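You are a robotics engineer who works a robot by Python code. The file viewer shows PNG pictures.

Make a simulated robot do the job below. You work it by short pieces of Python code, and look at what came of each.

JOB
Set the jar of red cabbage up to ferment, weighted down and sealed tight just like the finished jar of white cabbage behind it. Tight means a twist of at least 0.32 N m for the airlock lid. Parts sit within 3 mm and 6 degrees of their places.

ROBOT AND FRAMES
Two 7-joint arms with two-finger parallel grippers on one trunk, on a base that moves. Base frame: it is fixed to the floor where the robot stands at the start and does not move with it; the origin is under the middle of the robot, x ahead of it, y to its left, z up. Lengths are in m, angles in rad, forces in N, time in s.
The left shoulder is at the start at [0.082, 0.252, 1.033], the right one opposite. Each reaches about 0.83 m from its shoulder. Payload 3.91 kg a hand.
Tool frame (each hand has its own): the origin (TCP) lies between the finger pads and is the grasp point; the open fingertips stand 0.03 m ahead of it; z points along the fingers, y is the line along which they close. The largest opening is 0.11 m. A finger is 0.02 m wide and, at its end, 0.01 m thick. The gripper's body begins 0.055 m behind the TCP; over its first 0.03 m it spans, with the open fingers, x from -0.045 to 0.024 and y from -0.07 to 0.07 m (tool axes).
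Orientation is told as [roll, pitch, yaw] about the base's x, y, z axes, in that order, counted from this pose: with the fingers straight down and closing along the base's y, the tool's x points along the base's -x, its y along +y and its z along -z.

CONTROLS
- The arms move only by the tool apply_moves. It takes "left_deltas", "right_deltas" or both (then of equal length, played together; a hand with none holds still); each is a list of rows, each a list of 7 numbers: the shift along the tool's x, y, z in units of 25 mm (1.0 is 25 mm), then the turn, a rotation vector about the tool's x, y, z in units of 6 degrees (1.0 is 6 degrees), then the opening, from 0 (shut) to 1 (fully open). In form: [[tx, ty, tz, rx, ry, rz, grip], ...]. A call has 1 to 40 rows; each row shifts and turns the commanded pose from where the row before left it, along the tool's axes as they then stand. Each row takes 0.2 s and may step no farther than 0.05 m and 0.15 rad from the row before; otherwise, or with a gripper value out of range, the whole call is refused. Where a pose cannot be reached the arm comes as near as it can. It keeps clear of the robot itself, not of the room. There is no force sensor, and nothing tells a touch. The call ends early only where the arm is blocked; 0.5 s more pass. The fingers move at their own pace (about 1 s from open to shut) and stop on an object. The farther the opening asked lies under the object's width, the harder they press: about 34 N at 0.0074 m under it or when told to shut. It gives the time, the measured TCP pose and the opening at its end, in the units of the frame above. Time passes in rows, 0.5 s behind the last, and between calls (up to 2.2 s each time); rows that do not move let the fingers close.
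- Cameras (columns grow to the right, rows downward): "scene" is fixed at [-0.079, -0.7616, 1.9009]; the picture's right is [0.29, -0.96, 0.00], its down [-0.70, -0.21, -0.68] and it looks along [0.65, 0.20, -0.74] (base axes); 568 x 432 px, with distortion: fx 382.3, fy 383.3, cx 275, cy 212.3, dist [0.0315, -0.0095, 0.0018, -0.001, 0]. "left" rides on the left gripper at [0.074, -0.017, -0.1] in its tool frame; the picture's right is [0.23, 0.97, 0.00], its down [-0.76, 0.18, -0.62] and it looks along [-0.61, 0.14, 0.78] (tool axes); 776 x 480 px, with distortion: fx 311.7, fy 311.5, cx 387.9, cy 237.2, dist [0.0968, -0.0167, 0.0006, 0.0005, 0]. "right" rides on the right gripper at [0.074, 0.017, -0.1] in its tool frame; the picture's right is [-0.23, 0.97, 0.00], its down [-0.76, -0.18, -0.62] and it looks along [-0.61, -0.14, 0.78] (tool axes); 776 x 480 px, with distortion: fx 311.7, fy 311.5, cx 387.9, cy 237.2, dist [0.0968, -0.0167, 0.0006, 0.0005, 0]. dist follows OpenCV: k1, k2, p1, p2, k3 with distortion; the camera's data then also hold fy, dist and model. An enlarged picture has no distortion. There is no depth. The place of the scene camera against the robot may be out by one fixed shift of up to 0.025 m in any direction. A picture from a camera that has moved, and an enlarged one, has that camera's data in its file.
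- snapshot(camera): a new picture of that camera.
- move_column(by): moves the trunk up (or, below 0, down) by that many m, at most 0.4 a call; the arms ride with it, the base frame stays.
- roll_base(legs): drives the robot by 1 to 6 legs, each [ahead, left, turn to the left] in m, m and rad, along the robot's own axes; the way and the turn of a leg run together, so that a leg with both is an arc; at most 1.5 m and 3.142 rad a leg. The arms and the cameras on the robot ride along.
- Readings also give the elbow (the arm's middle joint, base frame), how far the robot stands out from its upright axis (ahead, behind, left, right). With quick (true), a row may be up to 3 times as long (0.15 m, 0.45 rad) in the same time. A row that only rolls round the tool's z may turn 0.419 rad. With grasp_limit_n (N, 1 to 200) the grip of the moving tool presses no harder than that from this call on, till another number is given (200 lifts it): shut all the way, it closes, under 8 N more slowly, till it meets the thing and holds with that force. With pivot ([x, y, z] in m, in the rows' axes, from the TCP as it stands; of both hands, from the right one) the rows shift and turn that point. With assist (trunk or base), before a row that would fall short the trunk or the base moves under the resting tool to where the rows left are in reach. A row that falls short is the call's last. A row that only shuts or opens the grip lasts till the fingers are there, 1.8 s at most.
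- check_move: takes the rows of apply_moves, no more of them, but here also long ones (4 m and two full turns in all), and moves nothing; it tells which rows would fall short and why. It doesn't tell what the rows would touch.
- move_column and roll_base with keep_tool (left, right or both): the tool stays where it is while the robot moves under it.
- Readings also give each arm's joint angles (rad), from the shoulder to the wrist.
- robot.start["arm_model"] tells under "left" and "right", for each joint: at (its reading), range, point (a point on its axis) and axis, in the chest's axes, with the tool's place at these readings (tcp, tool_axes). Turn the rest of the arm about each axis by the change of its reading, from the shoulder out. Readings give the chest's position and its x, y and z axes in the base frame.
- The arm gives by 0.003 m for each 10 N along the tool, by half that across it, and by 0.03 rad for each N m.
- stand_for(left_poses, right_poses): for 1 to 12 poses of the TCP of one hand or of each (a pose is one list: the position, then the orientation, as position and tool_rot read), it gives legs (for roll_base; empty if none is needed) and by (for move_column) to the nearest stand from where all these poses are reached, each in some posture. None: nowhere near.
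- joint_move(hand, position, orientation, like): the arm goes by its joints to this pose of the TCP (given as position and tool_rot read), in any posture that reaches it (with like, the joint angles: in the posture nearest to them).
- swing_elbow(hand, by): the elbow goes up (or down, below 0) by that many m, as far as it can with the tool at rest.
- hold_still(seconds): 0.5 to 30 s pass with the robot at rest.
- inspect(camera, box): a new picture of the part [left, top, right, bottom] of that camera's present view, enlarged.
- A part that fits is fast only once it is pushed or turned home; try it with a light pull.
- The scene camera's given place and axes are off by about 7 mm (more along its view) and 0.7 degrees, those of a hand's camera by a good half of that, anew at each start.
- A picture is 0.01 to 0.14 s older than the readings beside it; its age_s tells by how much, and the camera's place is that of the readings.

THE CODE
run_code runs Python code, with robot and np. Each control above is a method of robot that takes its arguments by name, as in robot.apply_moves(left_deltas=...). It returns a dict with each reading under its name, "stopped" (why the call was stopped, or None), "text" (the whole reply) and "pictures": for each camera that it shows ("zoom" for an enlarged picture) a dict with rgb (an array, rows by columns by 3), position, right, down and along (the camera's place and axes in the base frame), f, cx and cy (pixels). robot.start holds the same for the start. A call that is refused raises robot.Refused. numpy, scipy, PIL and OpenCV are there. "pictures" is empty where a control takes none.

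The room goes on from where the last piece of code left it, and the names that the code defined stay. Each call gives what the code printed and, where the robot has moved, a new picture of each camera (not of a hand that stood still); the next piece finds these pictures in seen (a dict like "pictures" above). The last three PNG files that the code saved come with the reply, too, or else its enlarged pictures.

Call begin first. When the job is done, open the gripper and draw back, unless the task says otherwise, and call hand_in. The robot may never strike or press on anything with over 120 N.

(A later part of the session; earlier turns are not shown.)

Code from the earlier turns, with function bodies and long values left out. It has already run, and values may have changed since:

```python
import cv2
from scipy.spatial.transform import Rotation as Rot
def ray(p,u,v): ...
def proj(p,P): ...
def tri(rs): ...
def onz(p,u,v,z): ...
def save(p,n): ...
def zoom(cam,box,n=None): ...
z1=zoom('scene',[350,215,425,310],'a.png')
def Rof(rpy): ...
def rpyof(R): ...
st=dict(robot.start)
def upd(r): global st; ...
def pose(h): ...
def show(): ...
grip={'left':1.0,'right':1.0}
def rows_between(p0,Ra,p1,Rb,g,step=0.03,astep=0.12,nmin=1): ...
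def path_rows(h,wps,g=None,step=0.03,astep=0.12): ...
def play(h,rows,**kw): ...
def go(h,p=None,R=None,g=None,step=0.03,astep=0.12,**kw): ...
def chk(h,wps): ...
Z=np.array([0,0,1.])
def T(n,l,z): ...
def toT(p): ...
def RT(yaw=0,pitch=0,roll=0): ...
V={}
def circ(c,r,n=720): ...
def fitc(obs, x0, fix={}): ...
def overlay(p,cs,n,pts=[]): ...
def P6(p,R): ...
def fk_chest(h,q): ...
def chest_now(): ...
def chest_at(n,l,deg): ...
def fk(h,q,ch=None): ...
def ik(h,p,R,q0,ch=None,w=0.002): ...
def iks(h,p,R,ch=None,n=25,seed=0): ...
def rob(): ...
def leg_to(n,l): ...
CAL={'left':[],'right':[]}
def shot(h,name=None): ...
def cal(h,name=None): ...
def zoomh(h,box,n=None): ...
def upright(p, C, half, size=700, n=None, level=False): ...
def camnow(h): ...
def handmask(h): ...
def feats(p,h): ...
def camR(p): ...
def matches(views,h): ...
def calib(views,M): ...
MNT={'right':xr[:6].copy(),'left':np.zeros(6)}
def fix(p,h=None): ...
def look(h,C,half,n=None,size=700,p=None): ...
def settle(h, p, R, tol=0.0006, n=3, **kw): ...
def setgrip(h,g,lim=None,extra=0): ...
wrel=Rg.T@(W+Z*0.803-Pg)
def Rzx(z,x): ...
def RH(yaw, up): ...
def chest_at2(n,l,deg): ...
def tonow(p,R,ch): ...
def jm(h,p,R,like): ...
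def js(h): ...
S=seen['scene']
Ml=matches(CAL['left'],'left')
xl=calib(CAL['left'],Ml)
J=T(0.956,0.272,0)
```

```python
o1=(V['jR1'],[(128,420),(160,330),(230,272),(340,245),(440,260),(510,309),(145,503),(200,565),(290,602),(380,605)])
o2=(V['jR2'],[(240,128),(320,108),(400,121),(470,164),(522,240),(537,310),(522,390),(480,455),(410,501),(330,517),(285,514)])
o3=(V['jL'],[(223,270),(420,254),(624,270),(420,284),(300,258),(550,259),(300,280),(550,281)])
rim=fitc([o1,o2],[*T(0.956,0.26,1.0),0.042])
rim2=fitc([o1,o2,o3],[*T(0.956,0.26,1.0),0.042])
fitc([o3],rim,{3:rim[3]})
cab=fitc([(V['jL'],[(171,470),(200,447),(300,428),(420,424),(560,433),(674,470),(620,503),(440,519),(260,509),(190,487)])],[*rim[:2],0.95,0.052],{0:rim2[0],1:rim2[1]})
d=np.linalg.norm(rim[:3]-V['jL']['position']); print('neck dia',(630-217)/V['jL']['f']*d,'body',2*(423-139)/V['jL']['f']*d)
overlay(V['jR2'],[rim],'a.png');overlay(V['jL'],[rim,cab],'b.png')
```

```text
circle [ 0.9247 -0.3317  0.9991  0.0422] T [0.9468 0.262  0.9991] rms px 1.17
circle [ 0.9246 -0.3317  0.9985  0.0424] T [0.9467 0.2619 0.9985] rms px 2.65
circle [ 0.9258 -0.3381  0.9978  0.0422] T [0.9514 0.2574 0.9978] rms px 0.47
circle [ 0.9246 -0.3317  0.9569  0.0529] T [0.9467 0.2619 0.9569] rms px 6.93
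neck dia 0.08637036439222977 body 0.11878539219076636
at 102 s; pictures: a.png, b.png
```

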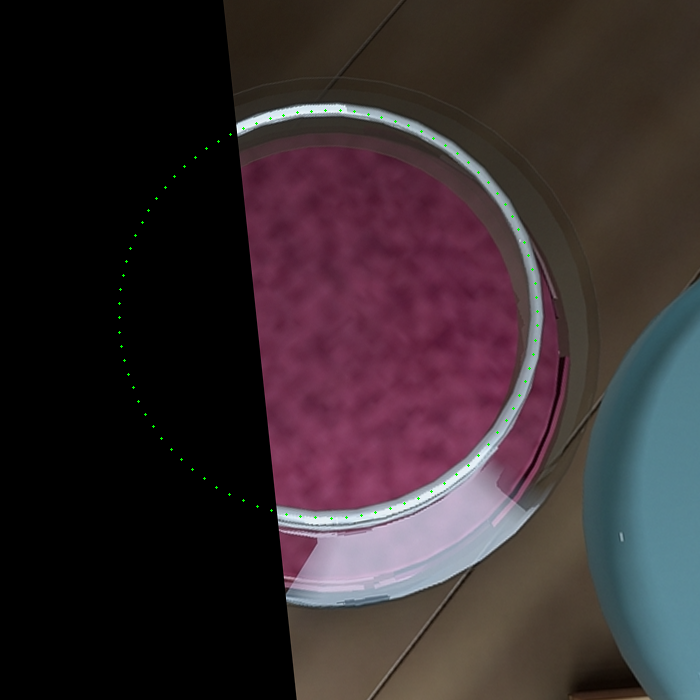

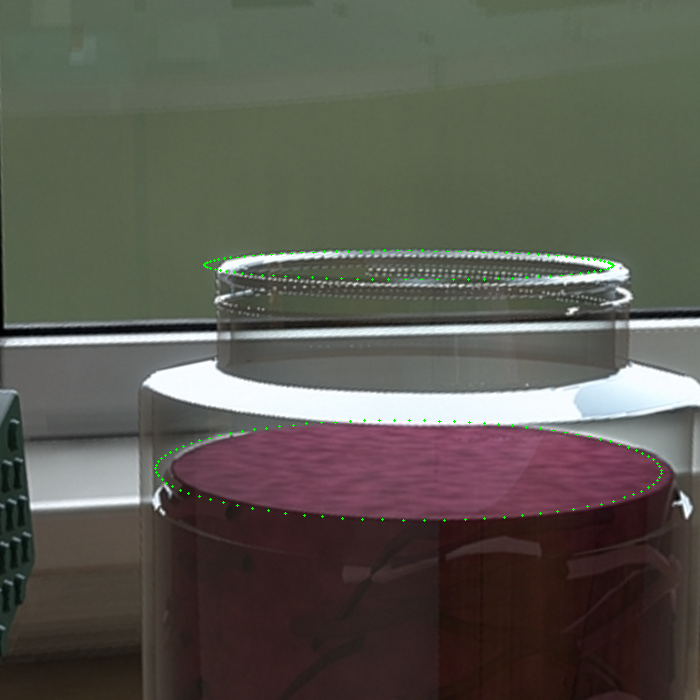

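```python
J=np.array([rim[0],rim[1],0]); Rw=RT(75,0)
def tcp_for(P,R,rel): return P-R@rel
go('right',tcp_for(J+Z*1.05,Rw,wrel),Rw); 
go('right',tcp_for(J+Z*1.007,Rw,wrel),Rw,step=0.012); js('right')
upd(robot.hold_still(seconds=0.5))
V['h1L']=look('left',J+Z*1.0,0.07,'a.png')
V['h1R']=look('right',J+Z*1.0,0.06,'b.png')
```

```text
right at [ 0.9208 -0.3313  1.0996] rpy [-0.002 -0.002  0.687] open 0.0235 err [-4.1323  1.3002  0.5995] [-0.0153 -0.1613 -0.4379]
right at [ 0.9265 -0.3331  1.0553] rpy [-0.003 -0.001  0.695] open 0.0235 err [ 1.5677 -0.4998 -0.7005] [-0.0954 -0.1541  0.0205]
right TCP [0.9491 0.2619 1.0553] q [-0.651, 2.297, 1.374, 1.88, -1.26, 1.613, -2.573] elbow [ 1.0151 -0.0388  1.2208]
at 105 s; pictures: scene, right, a.png, b.png
```

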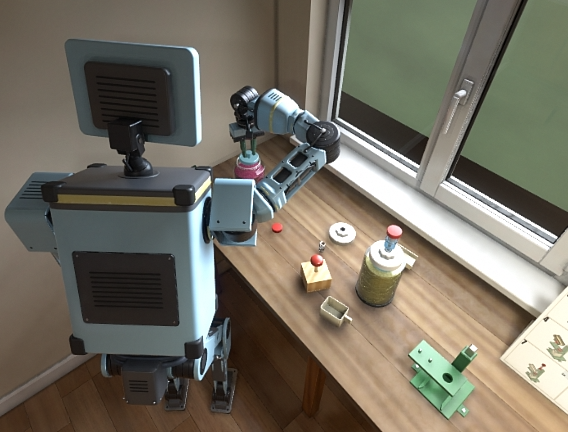

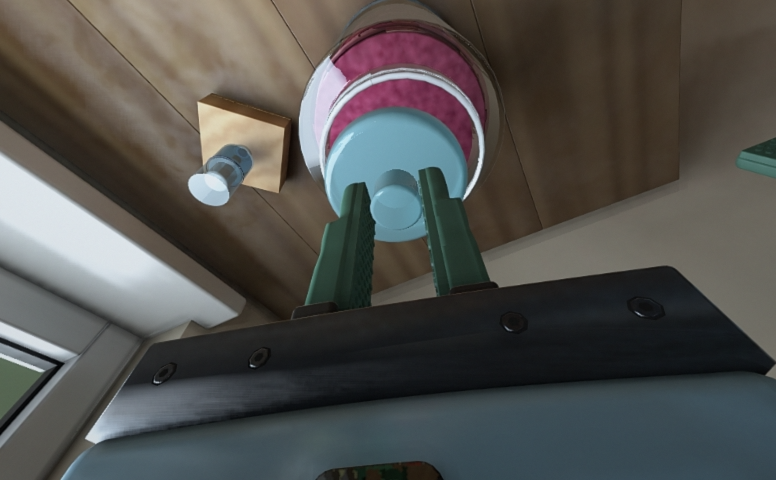

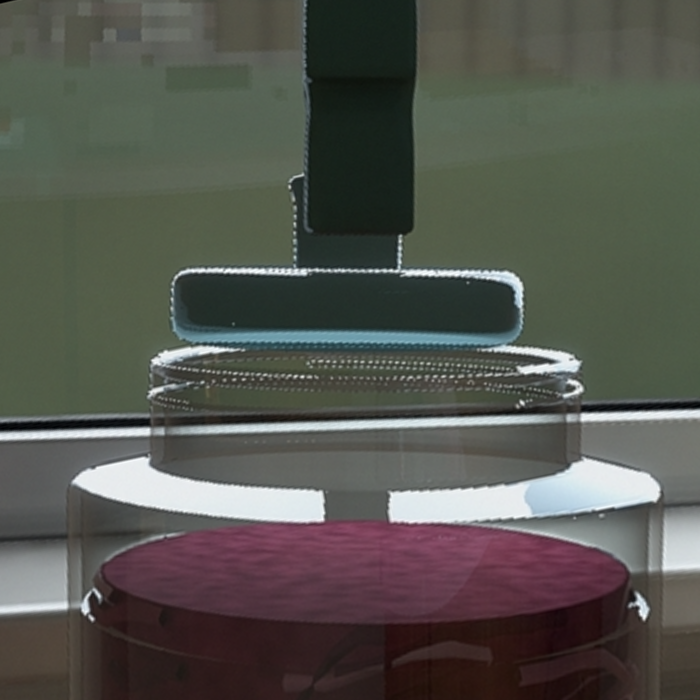

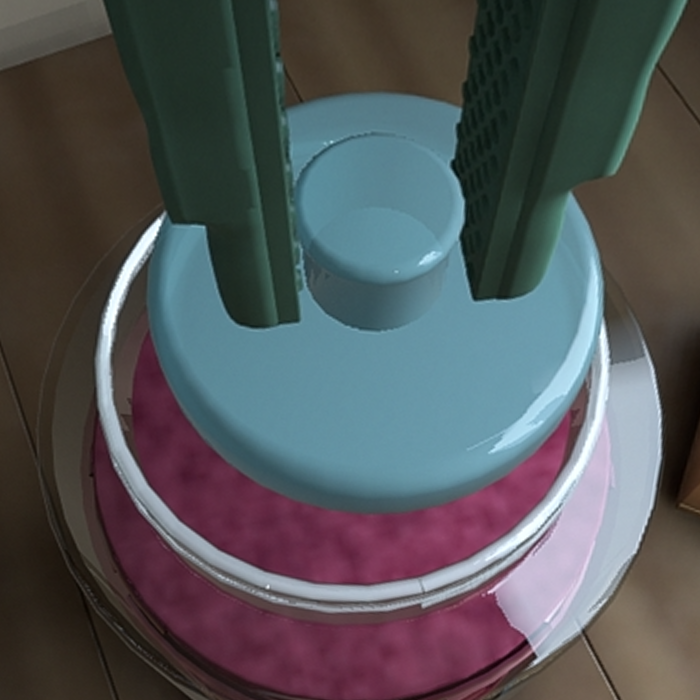

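```python
def nudge(h,d,rv=(0,0,0),step=0.01,astep=0.1,**kw):
    p,R=pose(h)
    rows=rows_between(p,R,p+np.array(d,float),Rot.from_rotvec(rv).as_matrix()@R,grip[h],step,astep)
    r=play(h,[[float(x) for x in q] for q in rows],**kw)
    print('nudged',h,'asked',np.array(d)*1000,'read',(pose(h)[0]-p)*1000,'T',toT(pose(h)[0]),'rpy',st[h+'_tool_rot'],'open',st[h+'_opening']); return r
def solve2(va,da,vb,db):
    A=np.array([va['right'][:2],vb['right'][:2]]); return np.r_[np.linalg.solve(A,[da,db]),0]
d=solve2(V['h1L'],0.0036,V['h1R'],-0.0036);print(toT(d))
nudge('right',d)
V['h2L']=look('left',J+Z*1.0,0.07,'a.png')
V['h2R']=look('right',J+Z*1.0,0.06,'b.png')
```

```text
[-0.0049 -0.0023  0.    ]
nudged right asked [-5.3191  0.8893  0.    ] read [-6.1 -0.7 -0.7] T [0.9445 0.2578 1.0548] rpy [-0.003, -0.001, 0.695] open 0.0235
at 105 s; pictures: scene, right, a.png, b.png
```

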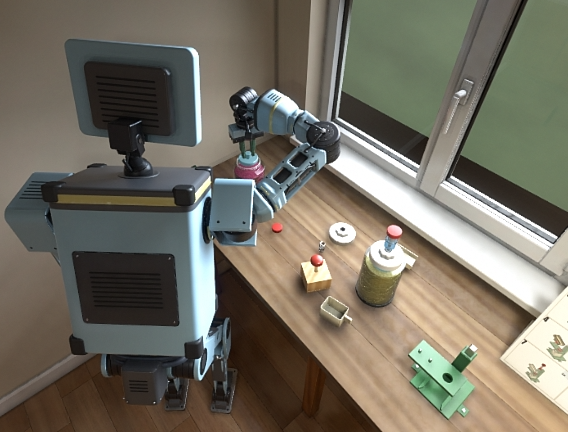

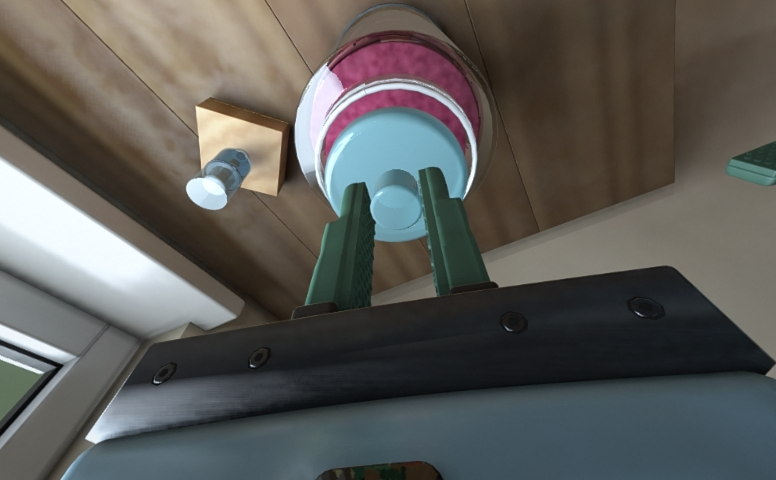

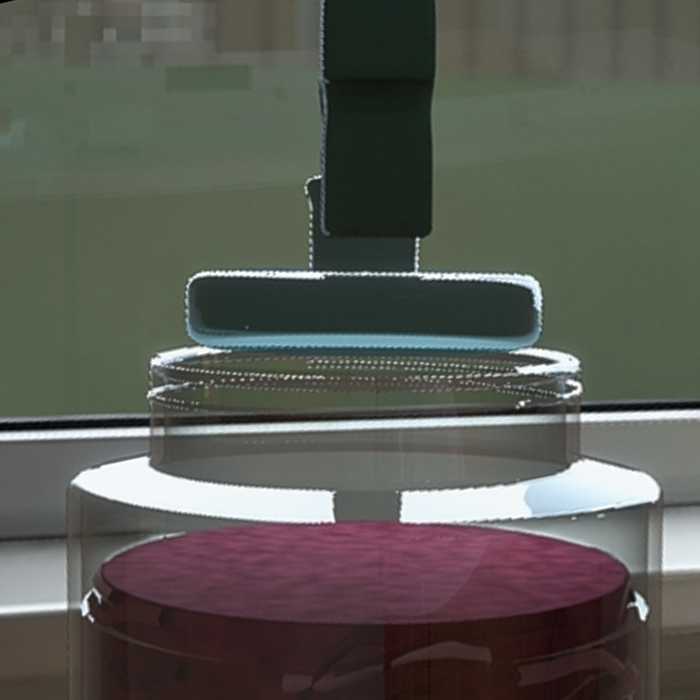

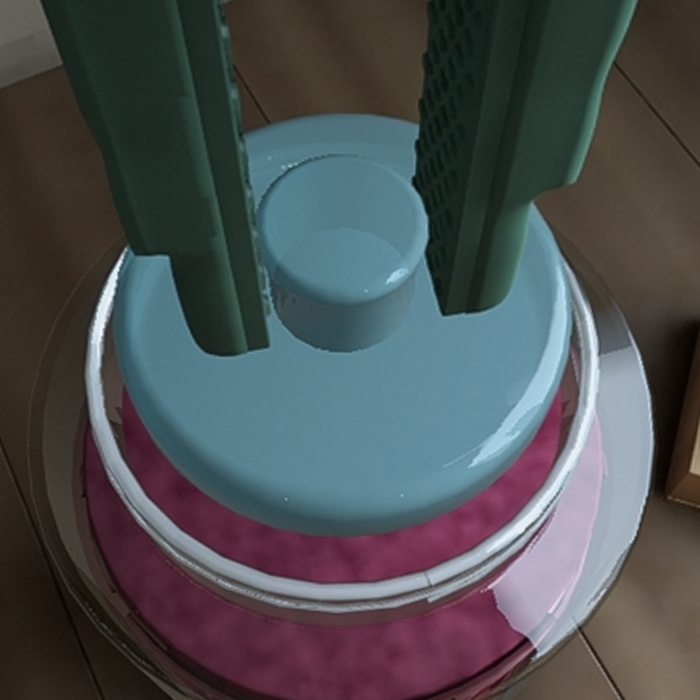

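```python
nudge('right',-Z*0.040,step=0.006)
V['h3L']=look('left',J+Z*0.98,0.07,'a.png')
V['h3R']=look('right',J+Z*0.985,0.06,'b.png')
```

```text
nudged right asked [ -0.  -0. -40.] read [  1.6   0.  -40. ] T [0.9458 0.2587 1.0148] rpy [-0.003, -0.001, 0.695] open 0.0235
at 107 s; pictures: scene, right, a.png, b.png
```

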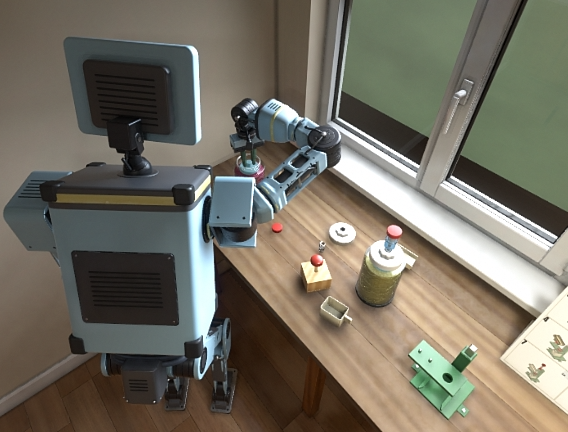

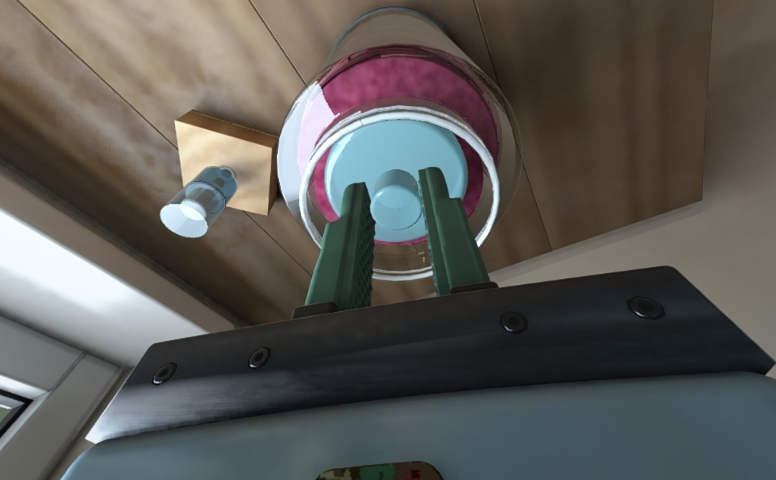

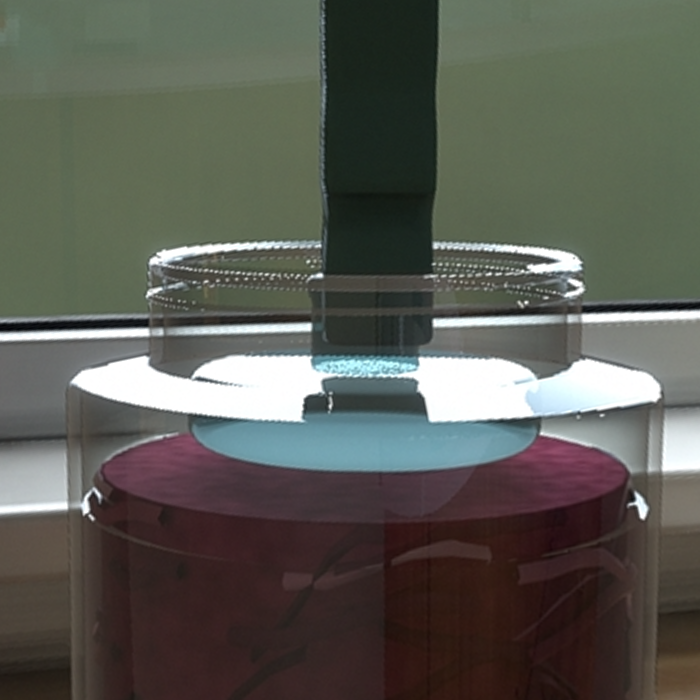

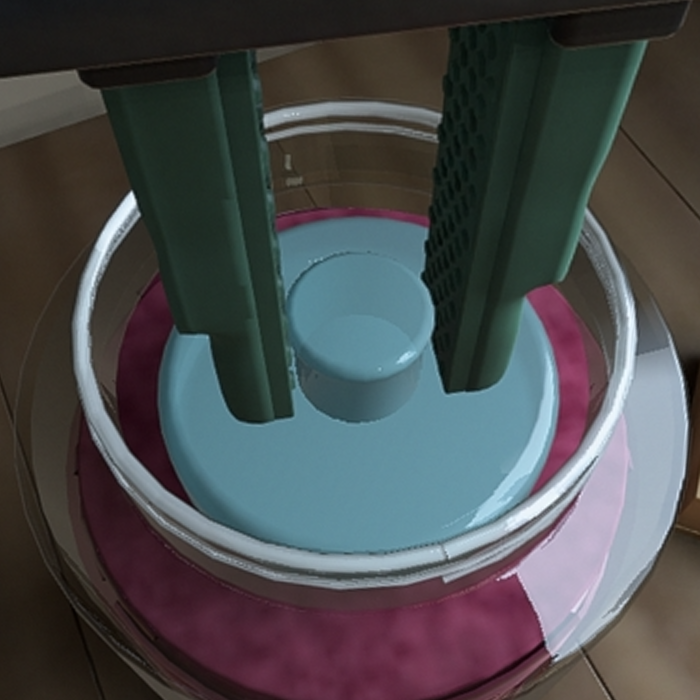

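```python
d=solve2(V['h3L'],0.0,V['h3R'],-0.0008)
nudge('right',d-Z*0.0065,step=0.002)
V['h4L']=look('left',J+Z*0.98,0.07,'a.png')
V['h4R']=look('right',J+Z*0.985,0.06,'b.png')
```

```text
nudged right asked [-0.5047  0.6313 -6.5   ] read [-0.6  1.  -3.7] T [0.9448 0.2592 1.0111] rpy [-0.001, -0.003, 0.695] open 0.0235
at 108 s; pictures: scene, right, a.png, b.png
```

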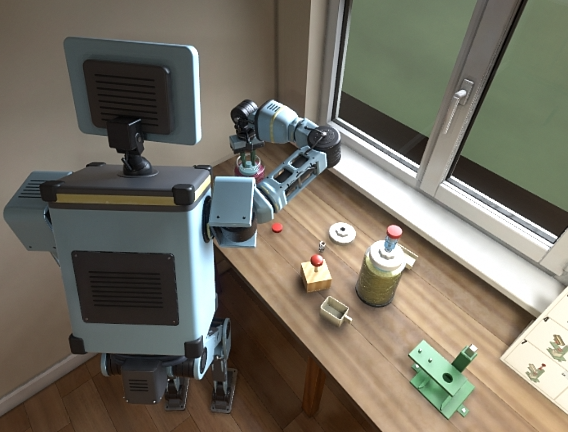

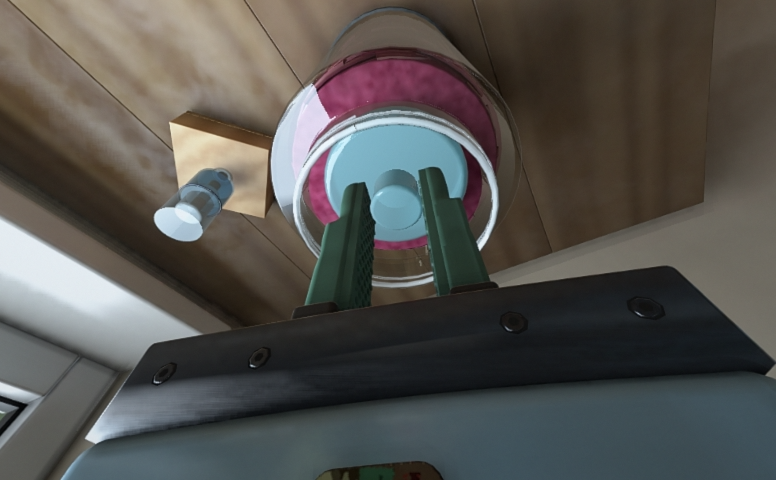

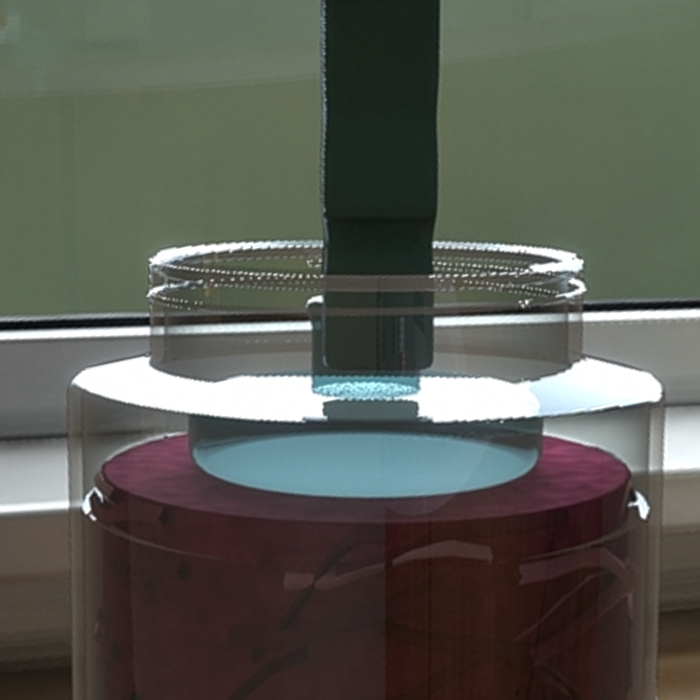

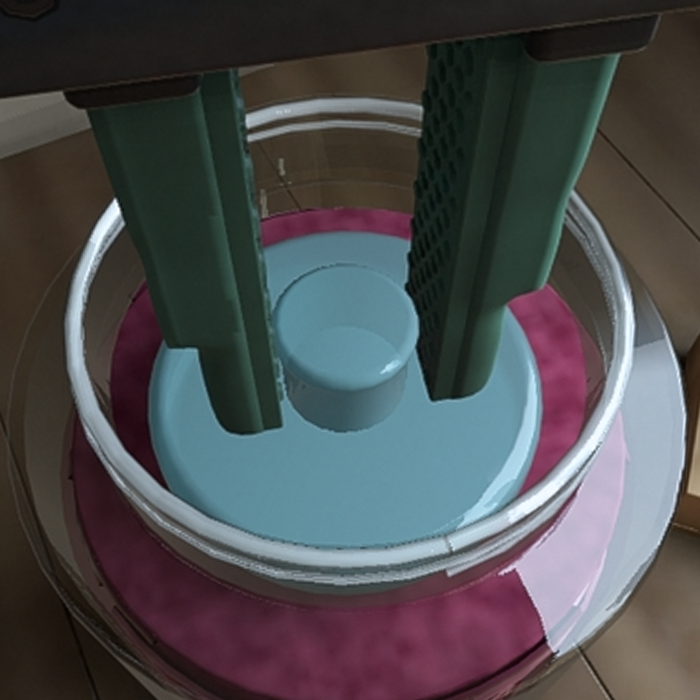

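```python
nudge('right',Z*0.001,step=0.002)
setgrip('right',0.31,None,1)
nudge('right',Z*0.09,step=0.012)
V['h5L']=look('left',J+Z*0.98,0.07,'a.png')
V['h5R']=look('right',J+Z*0.985,0.06,'b.png')
```

```text
nudged right asked [0. 0. 1.] read [0. 0. 0.] T [0.9448 0.2592 1.0111] rpy [-0.001, -0.003, 0.695] open 0.0235
right opening 0.0342 [ 0.9214 -0.3329  1.011 ]
nudged right asked [ 0.  0. 90.] read [-0.2  0.7 87.8] T [0.9442 0.2596 1.0988] rpy [-0.001, -0.003, 0.695] open 0.0342
at 111 s; pictures: scene, right, a.png, b.png
```

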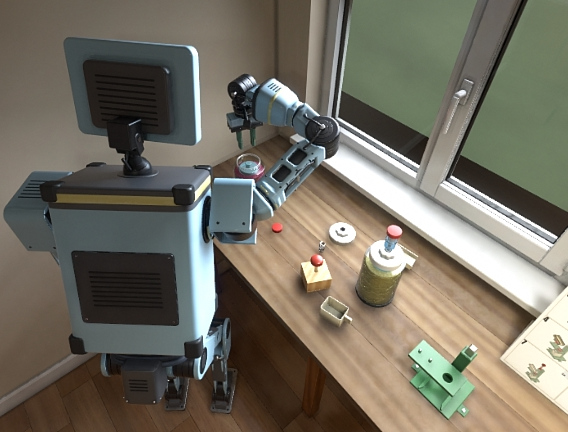

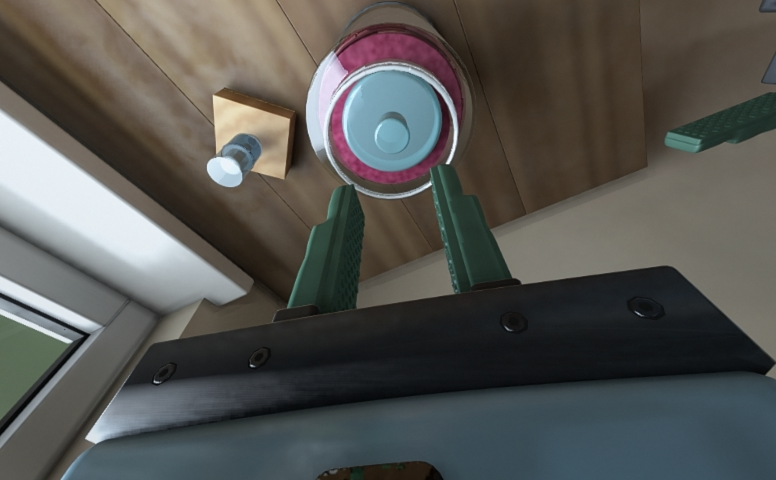

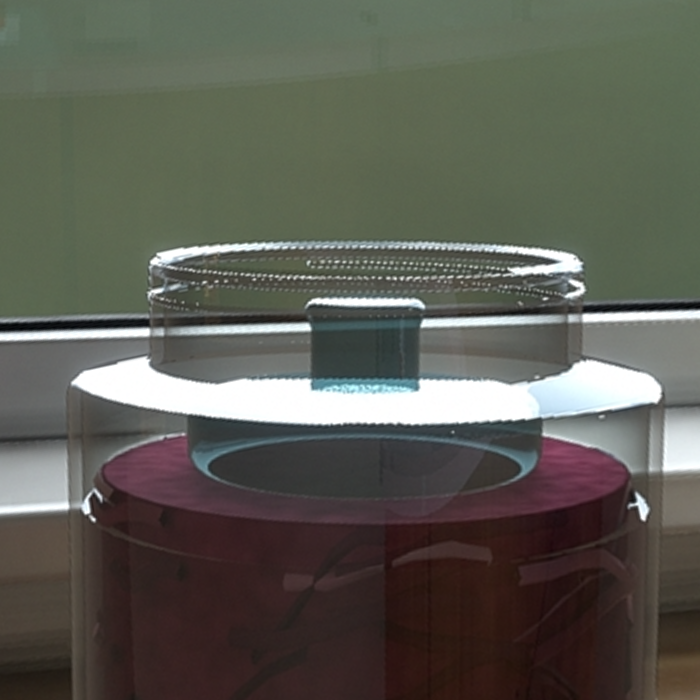

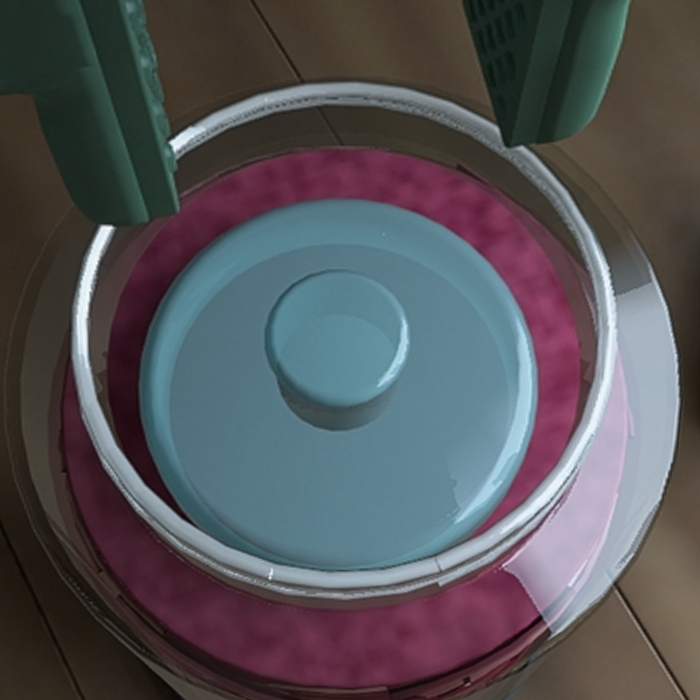

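```python
Jc=pose('right')[0]*[1,1,0]; Jw=Jc+Rw@wrel*[1,1,0]; print('jar centre by touch',toT(Jw))
WJ=T(1.018,-0.335,0)
def segd(a,b,c,d):
    t=np.linspace(0,1,30)[:,None];A=a+(b-a)*t;B=c+(d-c)*t
    return np.linalg.norm(A[:,None]-B[None],axis=2).min()
def clear():
    p,R,pts=fk('right',st['right_joint angles'])
    top=(WJ+Z*1.0,WJ+Z*1.11)
    print('  axis distance to white airlock: upper',round(segd(pts[1],pts[3],*top),3),'fore',round(segd(pts[3],pts[5],*top),3),'elbow',toT(pts[3]))
for w in [(T(0.98,0.15,1.10),RT(55,0)),(T(1.02,0.05,1.06),RT(45,0)),(T(1.05,-0.03,1.02),RT(40,0))]:
    go('right',*w,g=0.75); js('right'); clear()
```

```text
jar centre by touch [0.9435 0.2601 0.    ]
right at [ 0.8868 -0.4413  1.0988] rpy [-0.003  0.001  0.347] open 0.0826 err [-0.4668  1.0319 -1.2   ] [-0.1811 -0.0044  0.0817]
right TCP [0.979  0.1506 1.0988] q [-0.478, 1.986, 1.363, 2.033, -1.192, 1.782, -2.342] elbow [ 1.0061 -0.1457  1.2147]
  axis distance to white airlock: upper 0.217 fore 0.217 elbow [ 1.0078 -0.1469  1.2169]
right at [ 0.8654 -0.5497  1.0613] rpy [ 0.007 -0.002  0.175] open 0.0826 err [ 3.0906 -2.5963  1.3   ] [ 0.4148 -0.0438  0.2272]
right TCP [1.024  0.0497 1.0613] q [-0.461, 1.635, 1.328, 2.119, -1.326, 1.869, -2.417] elbow [ 0.9781 -0.2431  1.1494]
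  axis distance to white airlock: upper 0.11 fore 0.11 elbow [ 0.9789 -0.2412  1.1521]
right at [ 0.8377 -0.6295  1.0215] rpy [-0.007  0.001  0.085] open 0.0826 err [-3.0092  0.2683  1.5   ] [-0.4045  0.0233  0.0703]
right TCP [ 1.0474 -0.0315  1.0215] q [-0.504, 1.375, 1.34, 2.136, -1.478, 1.927, -2.574] elbow [ 0.9317 -0.2971  1.105 ]
  axis distance to white airlock: upper 0.094 fore 0.094 elbow [ 0.9333 -0.2942  1.1041]
at 115 s; pictures: scene, right
```

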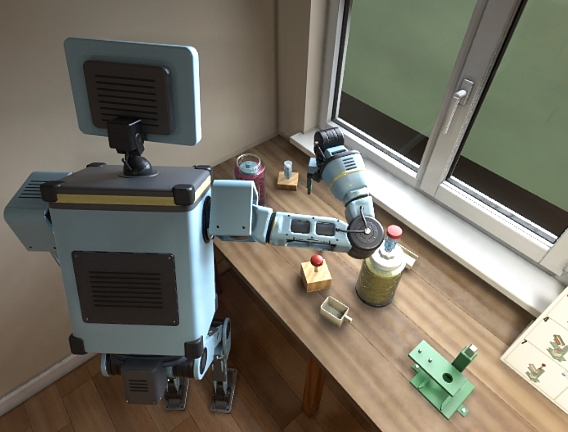

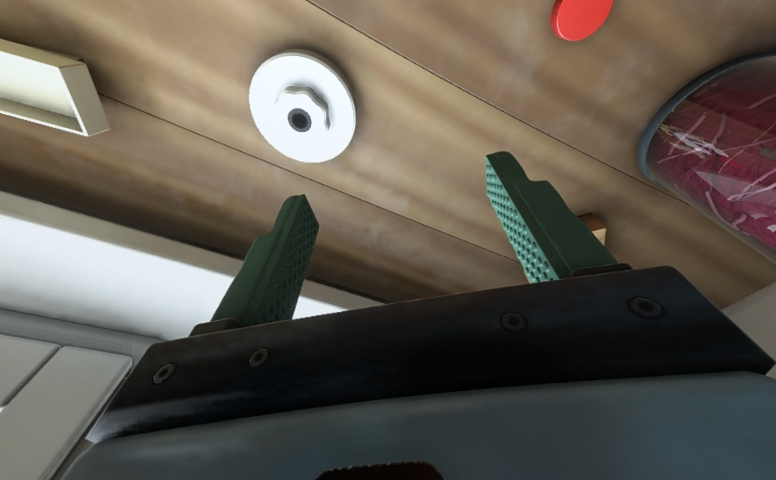

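```python
S=seen['scene']; 
r=upd(robot.swing_elbow(hand='right',by=0.2)); js('right'); clear(); print(r['text'][:200])
cal('right')
V['lid1']=look('right',T(1.095,-0.103,0.83),0.06,'a.png')
zz=zoomh('scene',[350,215,425,310],'b.png')
print('white jar change',np.abs(zz['rgb'].astype(int)-z1['rgb']).mean())
```

```text
right TCP [ 1.0472 -0.0307  1.0201] q [-1.087, 1.375, 1.833, 2.136, -1.429, 1.805, -2.588] elbow [ 0.9279 -0.3009  1.1389]
  axis distance to white airlock: upper 0.1 fore 0.1 elbow [ 0.9268 -0.3041  1.1385]
time_s: 117.2
left_position: [0.7809, -0.1782, 0.9808]
left_tool_rot: [-3.136, 1.256, -0.876]
left_opening: 0.11
left_joint angles: [0.459, 0.199, -0.639, 2.215, 1.358, -0.414, 2.115]
left_elbow: [0.4
white jar change 24.460706442958827
at 118 s; pictures: scene, a.png, b.png
```

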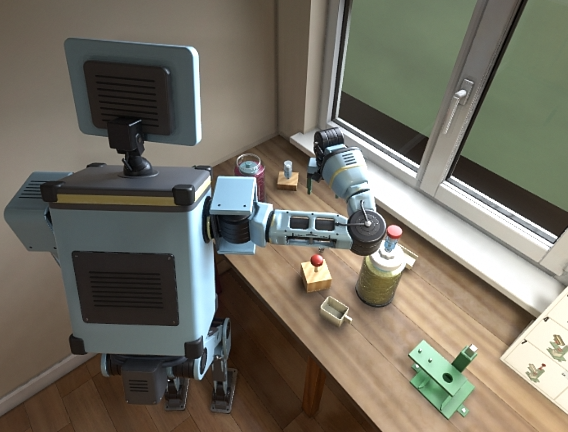

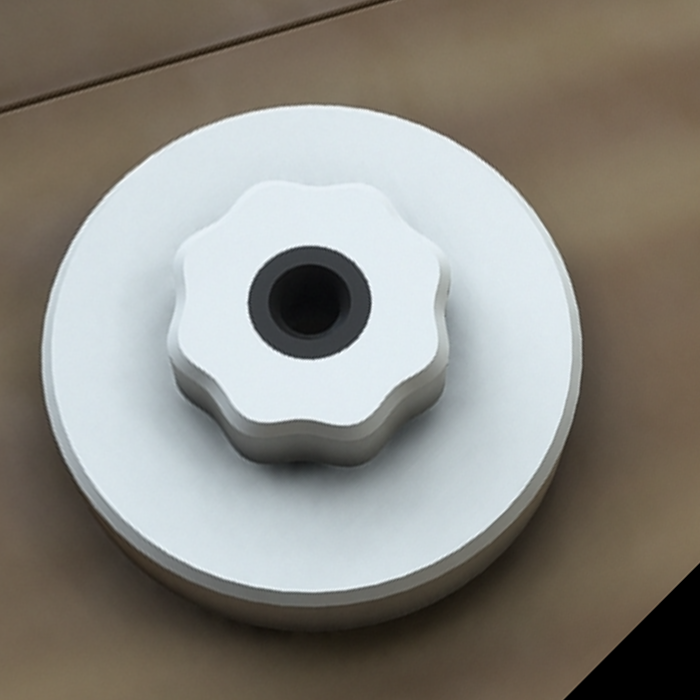

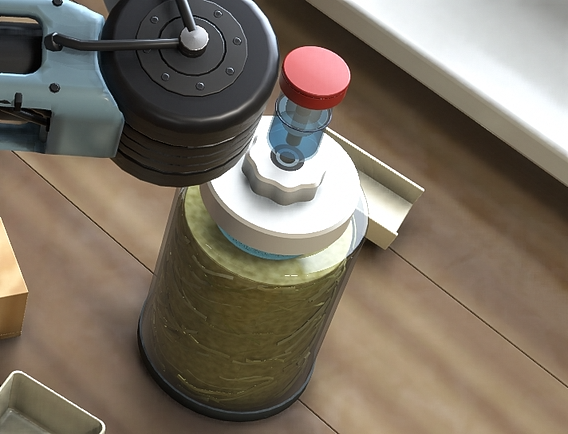

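```python
go('right',T(0.98,-0.01,1.06),RT(45,0)); js('right'); clear()
go('right',T(0.96,0.08,1.10),RT(50,0)); js('right'); clear()
go('right',T(0.97,0.15,1.10),RT(50,0)); js('right'); clear()
r=upd(robot.swing_elbow(hand='right',by=0.15)); js('right'); clear()
```

```text
right at [ 0.793  -0.5733  1.0616] rpy [-0.001  0.     0.169] open 0.0826 err [-2.0377 -0.2249  1.6   ] [-0.0565 -0.0097 -0.117 ]
right TCP [ 0.9785 -0.0114  1.0616] q [-0.862, 1.424, 1.819, 2.318, -1.26, 1.939, -2.402] elbow [ 0.9387 -0.2946  1.1315]
  axis distance to white airlock: upper 0.094 fore 0.094 elbow [ 0.938  -0.2914  1.1335]
right at [ 0.8342 -0.4906  1.1007] rpy [0.005 0.003 0.255] open 0.0826 err [ 3.6263 -2.5966  0.7   ] [ 0.2335  0.239  -0.19  ]
right TCP [0.9645 0.08   1.1007] q [-0.777, 1.773, 1.791, 2.208, -1.18, 1.946, -2.22] elbow [ 0.9997 -0.2022  1.1668]
  axis distance to white airlock: upper 0.148 fore 0.148 elbow [ 0.9988 -0.1994  1.1666]
right at [ 0.8778 -0.4348  1.0988] rpy [-0.002 -0.001  0.26 ] open 0.0826 err [-1.2954  1.7676 -1.2   ] [-0.0961 -0.0847  0.0968]
right TCP [0.9679 0.1507 1.0988] q [-0.651, 1.981, 1.564, 2.072, -1.218, 1.833, -2.19] elbow [ 1.0126 -0.1412  1.1975]
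  axis distance to white airlock: upper 0.214 fore 0.214 elbow [ 1.0133 -0.1411  1.2003]
right TCP [0.9683 0.1506 1.0986] q [0.208, 2.293, 0.447, 2.073, -0.916, 1.325, -2.466] elbow [ 0.9369 -0.1509  1.348 ]
  axis distance to white airlock: upper 0.306 fore 0.309 elbow [ 0.9366 -0.152   1.346 ]
at 125 s; pictures: scene, right
```

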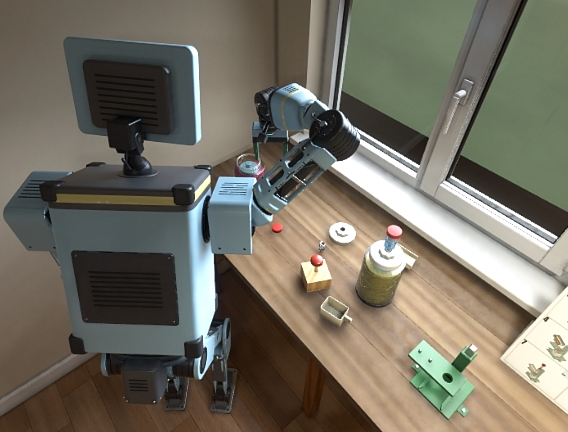

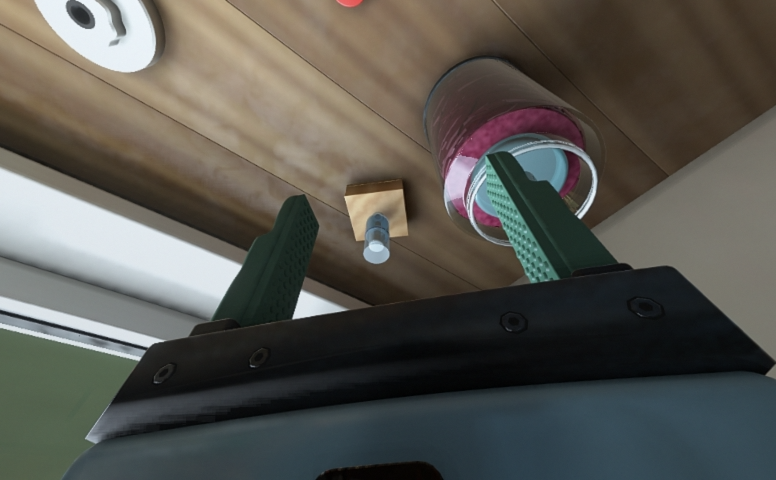

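```python
cal('right')
V['air1']=look('right',T(1.125,0.25,0.87),0.06,'a.png')
def cdist():
    p,R,pts=fk('right',st['right_joint angles']); top=(WJ+Z*1.0,WJ+Z*1.11)
    return min(segd(pts[1],pts[3],*top),segd(pts[3],pts[5],*top))
def guarded(P,R,seg=0.05,lim=0.17,**kw):
    p0,Ra=pose('right'); n=int(np.ceil(np.linalg.norm(P-p0)/seg)); rv=Rot.from_matrix(Ra.T@R).as_rotvec()
    rows=rows_between(p0,Ra,P,R,grip['right'],np.linalg.norm(P-p0)/(2*n)*1.0001,9)
    rows=[[float(x) for x in q] for q in rows]
    for i in range(0,len(rows),2):
        r=play('right',rows[i:i+2]); d=cdist()
        if r.get('stopped'): return False
        if d<lim:
            upd(robot.swing_elbow(hand='right',by=0.06)); print('swing',d,cdist())
            if cdist()<lim-0.03: js('right'); return False
    js('right'); clear(); return True
guarded(T(1.07,-0.06,1.0),RT(35,0))
```

```text
right TCP [ 1.0692 -0.0605  1.0007] q [1.04, 2.075, -0.714, 2.073, -1.232, 1.3, -2.731] elbow [ 0.8888 -0.2992  1.2623]
  axis distance to white airlock: upper 0.204 fore 0.186 elbow [ 0.8894 -0.2995  1.2642]
at 130 s; pictures: scene, right, a.png
```

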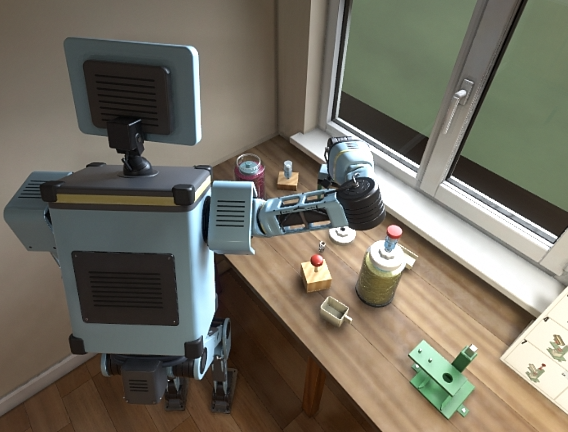

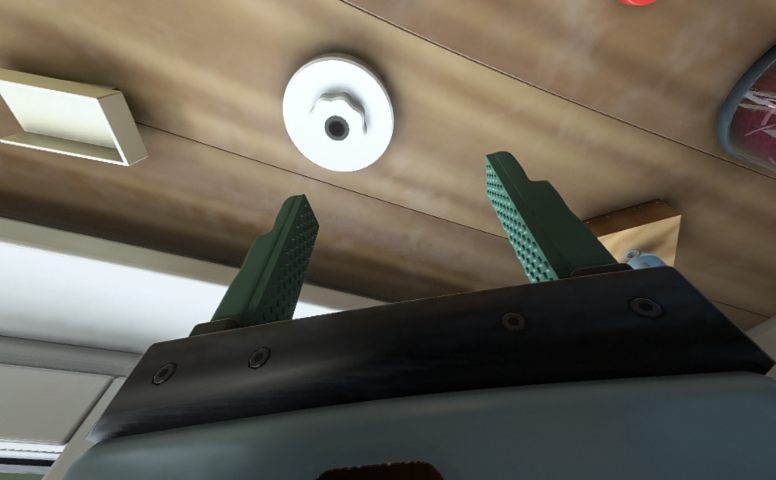

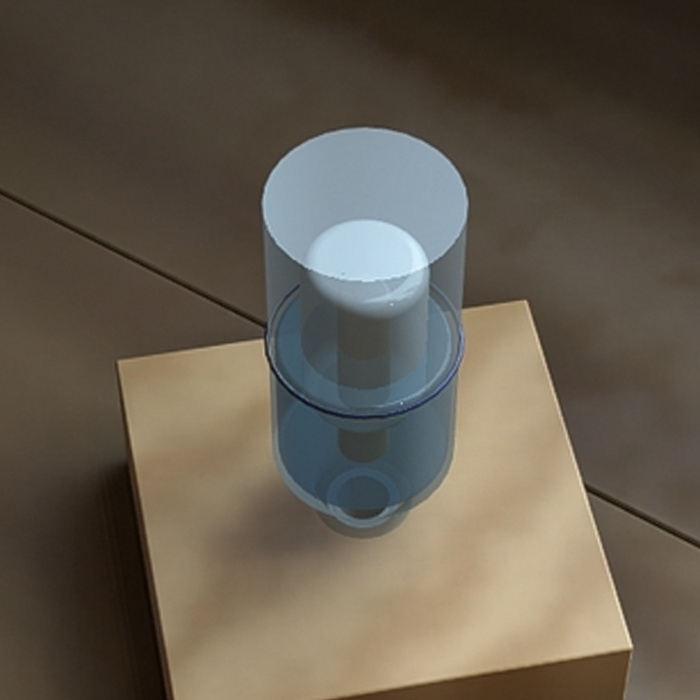

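```python
cal('right')
V['lid2']=look('right',T(1.095,-0.103,0.83),0.06,'a.png')
def blob_center(v,seed,thr=70):
    g=cv2.GaussianBlur(v['rgb'].astype(np.float32).mean(2),(0,0),1)
    n,lab=cv2.connectedComponents((g<thr).astype(np.uint8)); m=(lab==lab[seed[1],seed[0]]).astype(np.uint8)
    c=max(cv2.findContours(m,cv2.RETR_EXTERNAL,cv2.CHAIN_APPROX_NONE)[0],key=len)
    return cv2.fitEllipse(c),c[::max(1,len(c)//24),0].astype(float)
e1,c1=blob_center(V['lid1'],(310,300),130);print(e1)
r=upd(robot.swing_elbow(hand='right',by=0.06)); js('right'); clear()
guarded(T(1.09,-0.10,0.93),RT(15,0))
cal('right')
V['lid3']=look('right',T(1.095,-0.103,0.83),0.06,'b.png')
```

```text
((309.27655029296875, 302.1549377441406), (112.12359619140625, 121.95630645751953), 87.06255340576172)
right TCP [ 1.069  -0.0604  1.0008] q [0.778, 2.257, -0.651, 2.075, -1.061, 1.073, -2.841] elbow [ 0.8805 -0.2635  1.3265]
  axis distance to white airlock: upper 0.267 fore 0.232 elbow [ 0.8792 -0.2616  1.3255]
right TCP [ 1.0914 -0.1     0.9298] q [0.686, 2.196, -0.824, 2.004, -1.121, 0.873, -2.595] elbow [ 0.9039 -0.2567  1.3069]
  axis distance to white airlock: upper 0.242 fore 0.189 elbow [ 0.902  -0.2566  1.3075]
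at 134 s; pictures: scene, right, a.png, b.png
```

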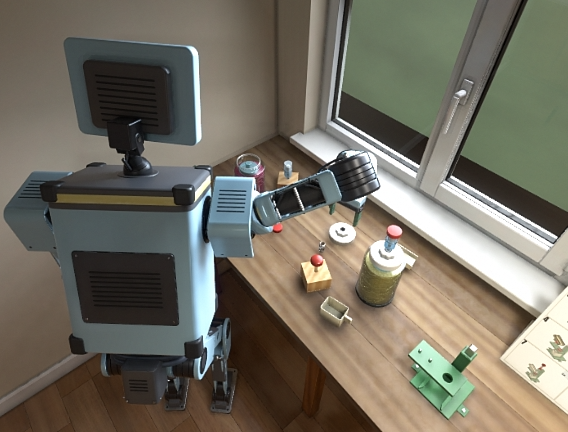

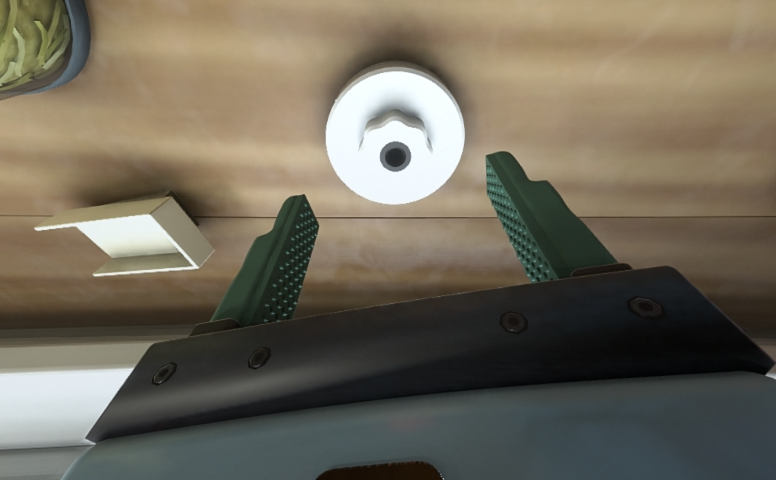

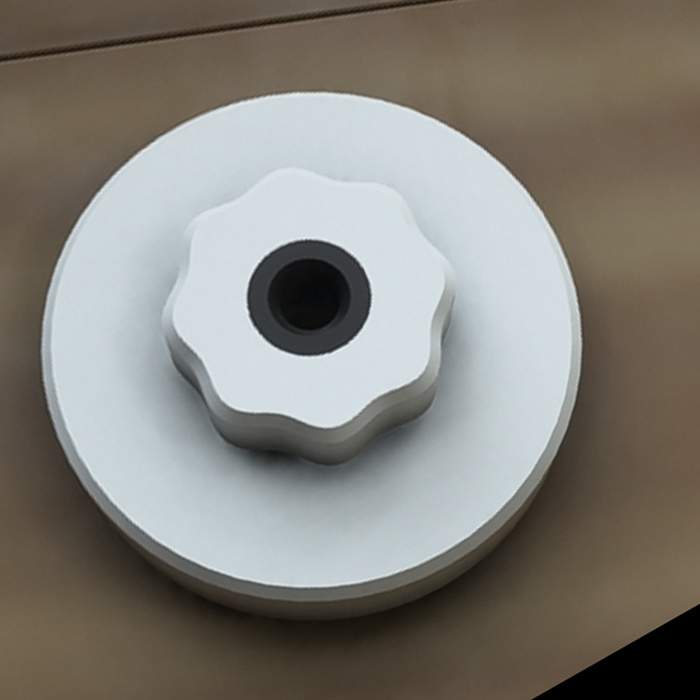

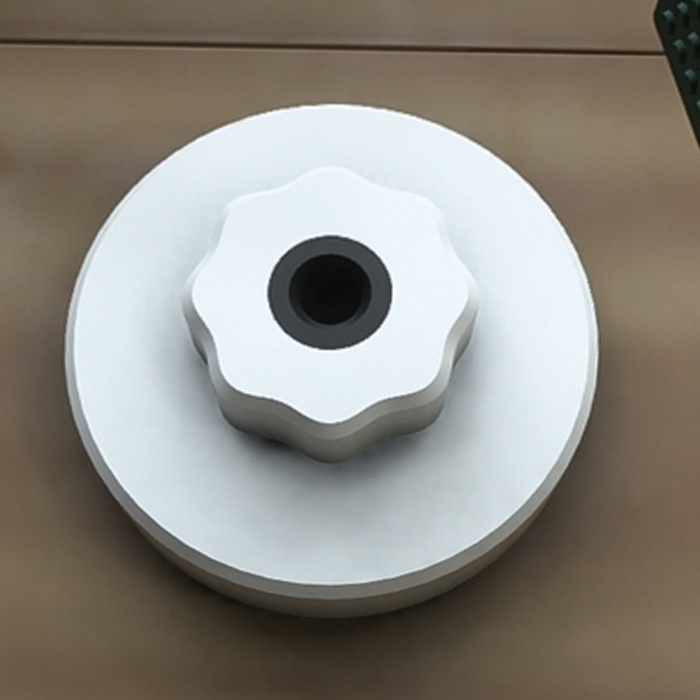

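```python
e2,c2=blob_center(V['lid2'],(310,300),130);e3,c3=blob_center(V['lid3'],(330,292),130)
gro=fitc([(V['lid1'],c1),(V['lid2'],c2),(V['lid3'],c3)],[*T(1.095,-0.1,0.84),0.01])
print(toT(onz(V['lid3'],*e3[0],gro[2])))
top=fitc([(V['lid3'],[(74,350),(130,497),(330,585),(530,497),(590,350),(330,105),(170,160)])],[*gro[:2],0.824,0.045],{0:gro[0],1:gro[1]})
bot=fitc([(V['lid3'],[(330,618),(200,587),(470,580)])],[*gro[:2],0.803,0.0465],{0:gro[0],1:gro[1],3:top[3]+0.0015})
for u,v in [(331,166),(476,300),(183,300),(330,432),(432,205),(225,203)]:
    q=toT(onz(V['lid3'],u,v,gro[2]-0.001)-gro[:3]); print(np.hypot(*q[:2]).round(4),np.degrees(np.arctan2(q[1],q[0])).round(1))
# reference jar
wg=tri([ray(V['wjA'],335,351),ray(fix(V['L4']),106,206)]);print(wg)
```

```text
circle [ 0.8464 -0.7174  0.8313  0.0106] T [ 1.1052 -0.0983  0.8313] rms px 3.31
[ 1.1051 -0.0989  0.8313]
circle [ 0.8464 -0.7174  0.8146  0.0478] T [ 1.1052 -0.0983  0.8146] rms px 3.2
circle [ 0.8464 -0.7174  0.7878  0.0493] T [ 1.1052 -0.0983  0.7878] rms px 2.11
0.0254 1.2
0.0261 -89.7
0.0249 95.6
0.0253 -175.1
0.0257 -44.4
0.0255 48.5
(array([ 0.6428, -0.856 ,  1.0201]), [0.0015, 0.0015])
at 134 s; pictures: none, as the robot has not moved
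```

```python
vs=CAL['right'][8:]
for i,p in enumerate(vs): print(i,toT(p['position']))
def dark_center(p,guess,r=14):
    u,v=proj(p,guess)[0]; x0,y0=int(u-r),int(v-r)
    if x0<0 or y0<0: return None
    g=p['rgb'][y0:y0+2*r+1,x0:x0+2*r+1].astype(float).mean(2); w=np.clip((170-g)/60,0,1)
    n,lab=cv2.connectedComponents((w>0.02).astype(np.uint8)); k=lab.ravel()[g.argmin()]; w=w*(lab==k)
    yy,xx=np.mgrid[:w.shape[0],:w.shape[1]]
    return x0+(w*xx).sum()/w.sum(),y0+(w*yy).sum()/w.sum()
rs=[]
for i,p in enumerate(vs):
    q=fix(p); u,v=proj(q,gro[:3])[0]
    if 20<u<756 and 10<v<460 and handmask('right')[int(v),int(u)]:
        c=dark_center(q,gro[:3],24 if v>25 else 10)
        print(i,(round(u,1),round(v,1)),c)
        if c: rs.append(ray(q,*c))
X,e=tri(rs);print(toT(X),e)
V['lidL']=look('left',T(1.105,-0.098,0.83),0.07,'a.png')
```

```text
0 [0.8561 0.1466 1.2203]
1 [0.9341 0.1549 1.2202]
2 [0.9837 0.2235 1.2388]
3 [ 0.9807 -0.0661  1.1213]
4 [0.9066 0.1049 1.1992]
5 [ 0.9992 -0.0884  1.1015]
6 [ 1.0142 -0.1036  1.0306]
0 (np.float64(145.1), np.float64(144.9)) (np.float64(142.097014721547), np.float64(144.3570862808292))
3 (np.float64(299.8), np.float64(120.2)) (np.float64(298.9581389021155), np.float64(119.32707979049044))
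4 (np.float64(84.0), np.float64(15.6)) (np.float64(82.34140098099326), np.float64(15.488212752912323))
5 (np.float64(335.6), np.float64(127.5)) (np.float64(336.7524947910955), np.float64(127.41478719645184))
6 (np.float64(396.1), np.float64(156.7)) (np.float64(395.05428200161816), np.float64(155.9805003228153))
[ 1.1035 -0.0984  0.8347] [0.0008, 0.0004, 0.0011, 0.001, 0.0008]
at 134 s; pictures: a.png
```

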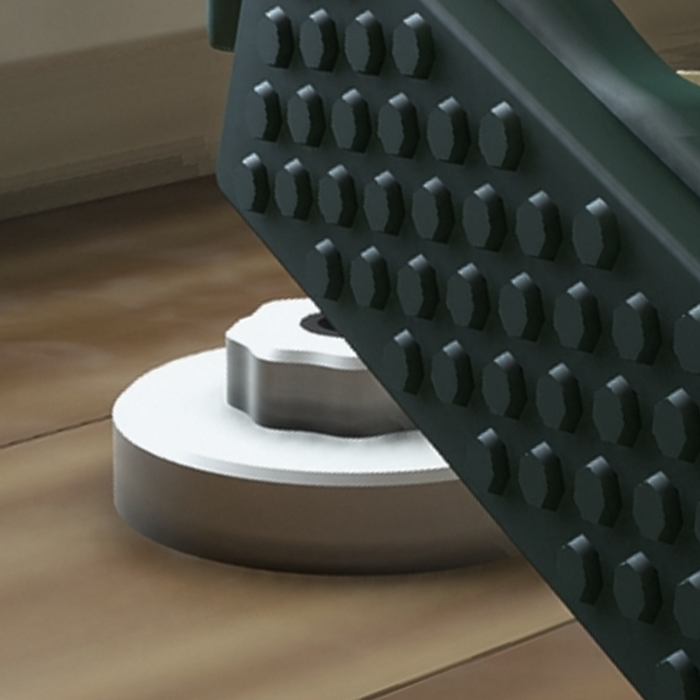

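```python
LD=T(1.1035,-0.0985,0); Rl=RT(24,0)
grip['right']=0.66
guarded(LD+Z*0.885,Rl,lim=0.15)
upd(robot.hold_still(seconds=0.5))
V['lid4']=look('right',LD+Z*0.835,0.06,'a.png')
e4,c4=blob_center(V['lid4'],(350,350),130); G=onz(V['lid4'],*e4[0],0.836); print(toT(G),toT(pose('right')[0]),st['right_tool_rot'])
```

```text
right TCP [ 1.1023 -0.0978  0.8852] q [0.63, 2.073, -0.817, 1.939, -1.223, 0.843, -2.709] elbow [ 0.9276 -0.2581  1.2723]
  axis distance to white airlock: upper 0.202 fore 0.166 elbow [ 0.9271 -0.2575  1.2727]
[ 1.1023 -0.0973  0.836 ] [ 1.1022 -0.0977  0.8855] [0.003, 0.001, -0.195]
at 135 s; pictures: scene, right, a.png
```

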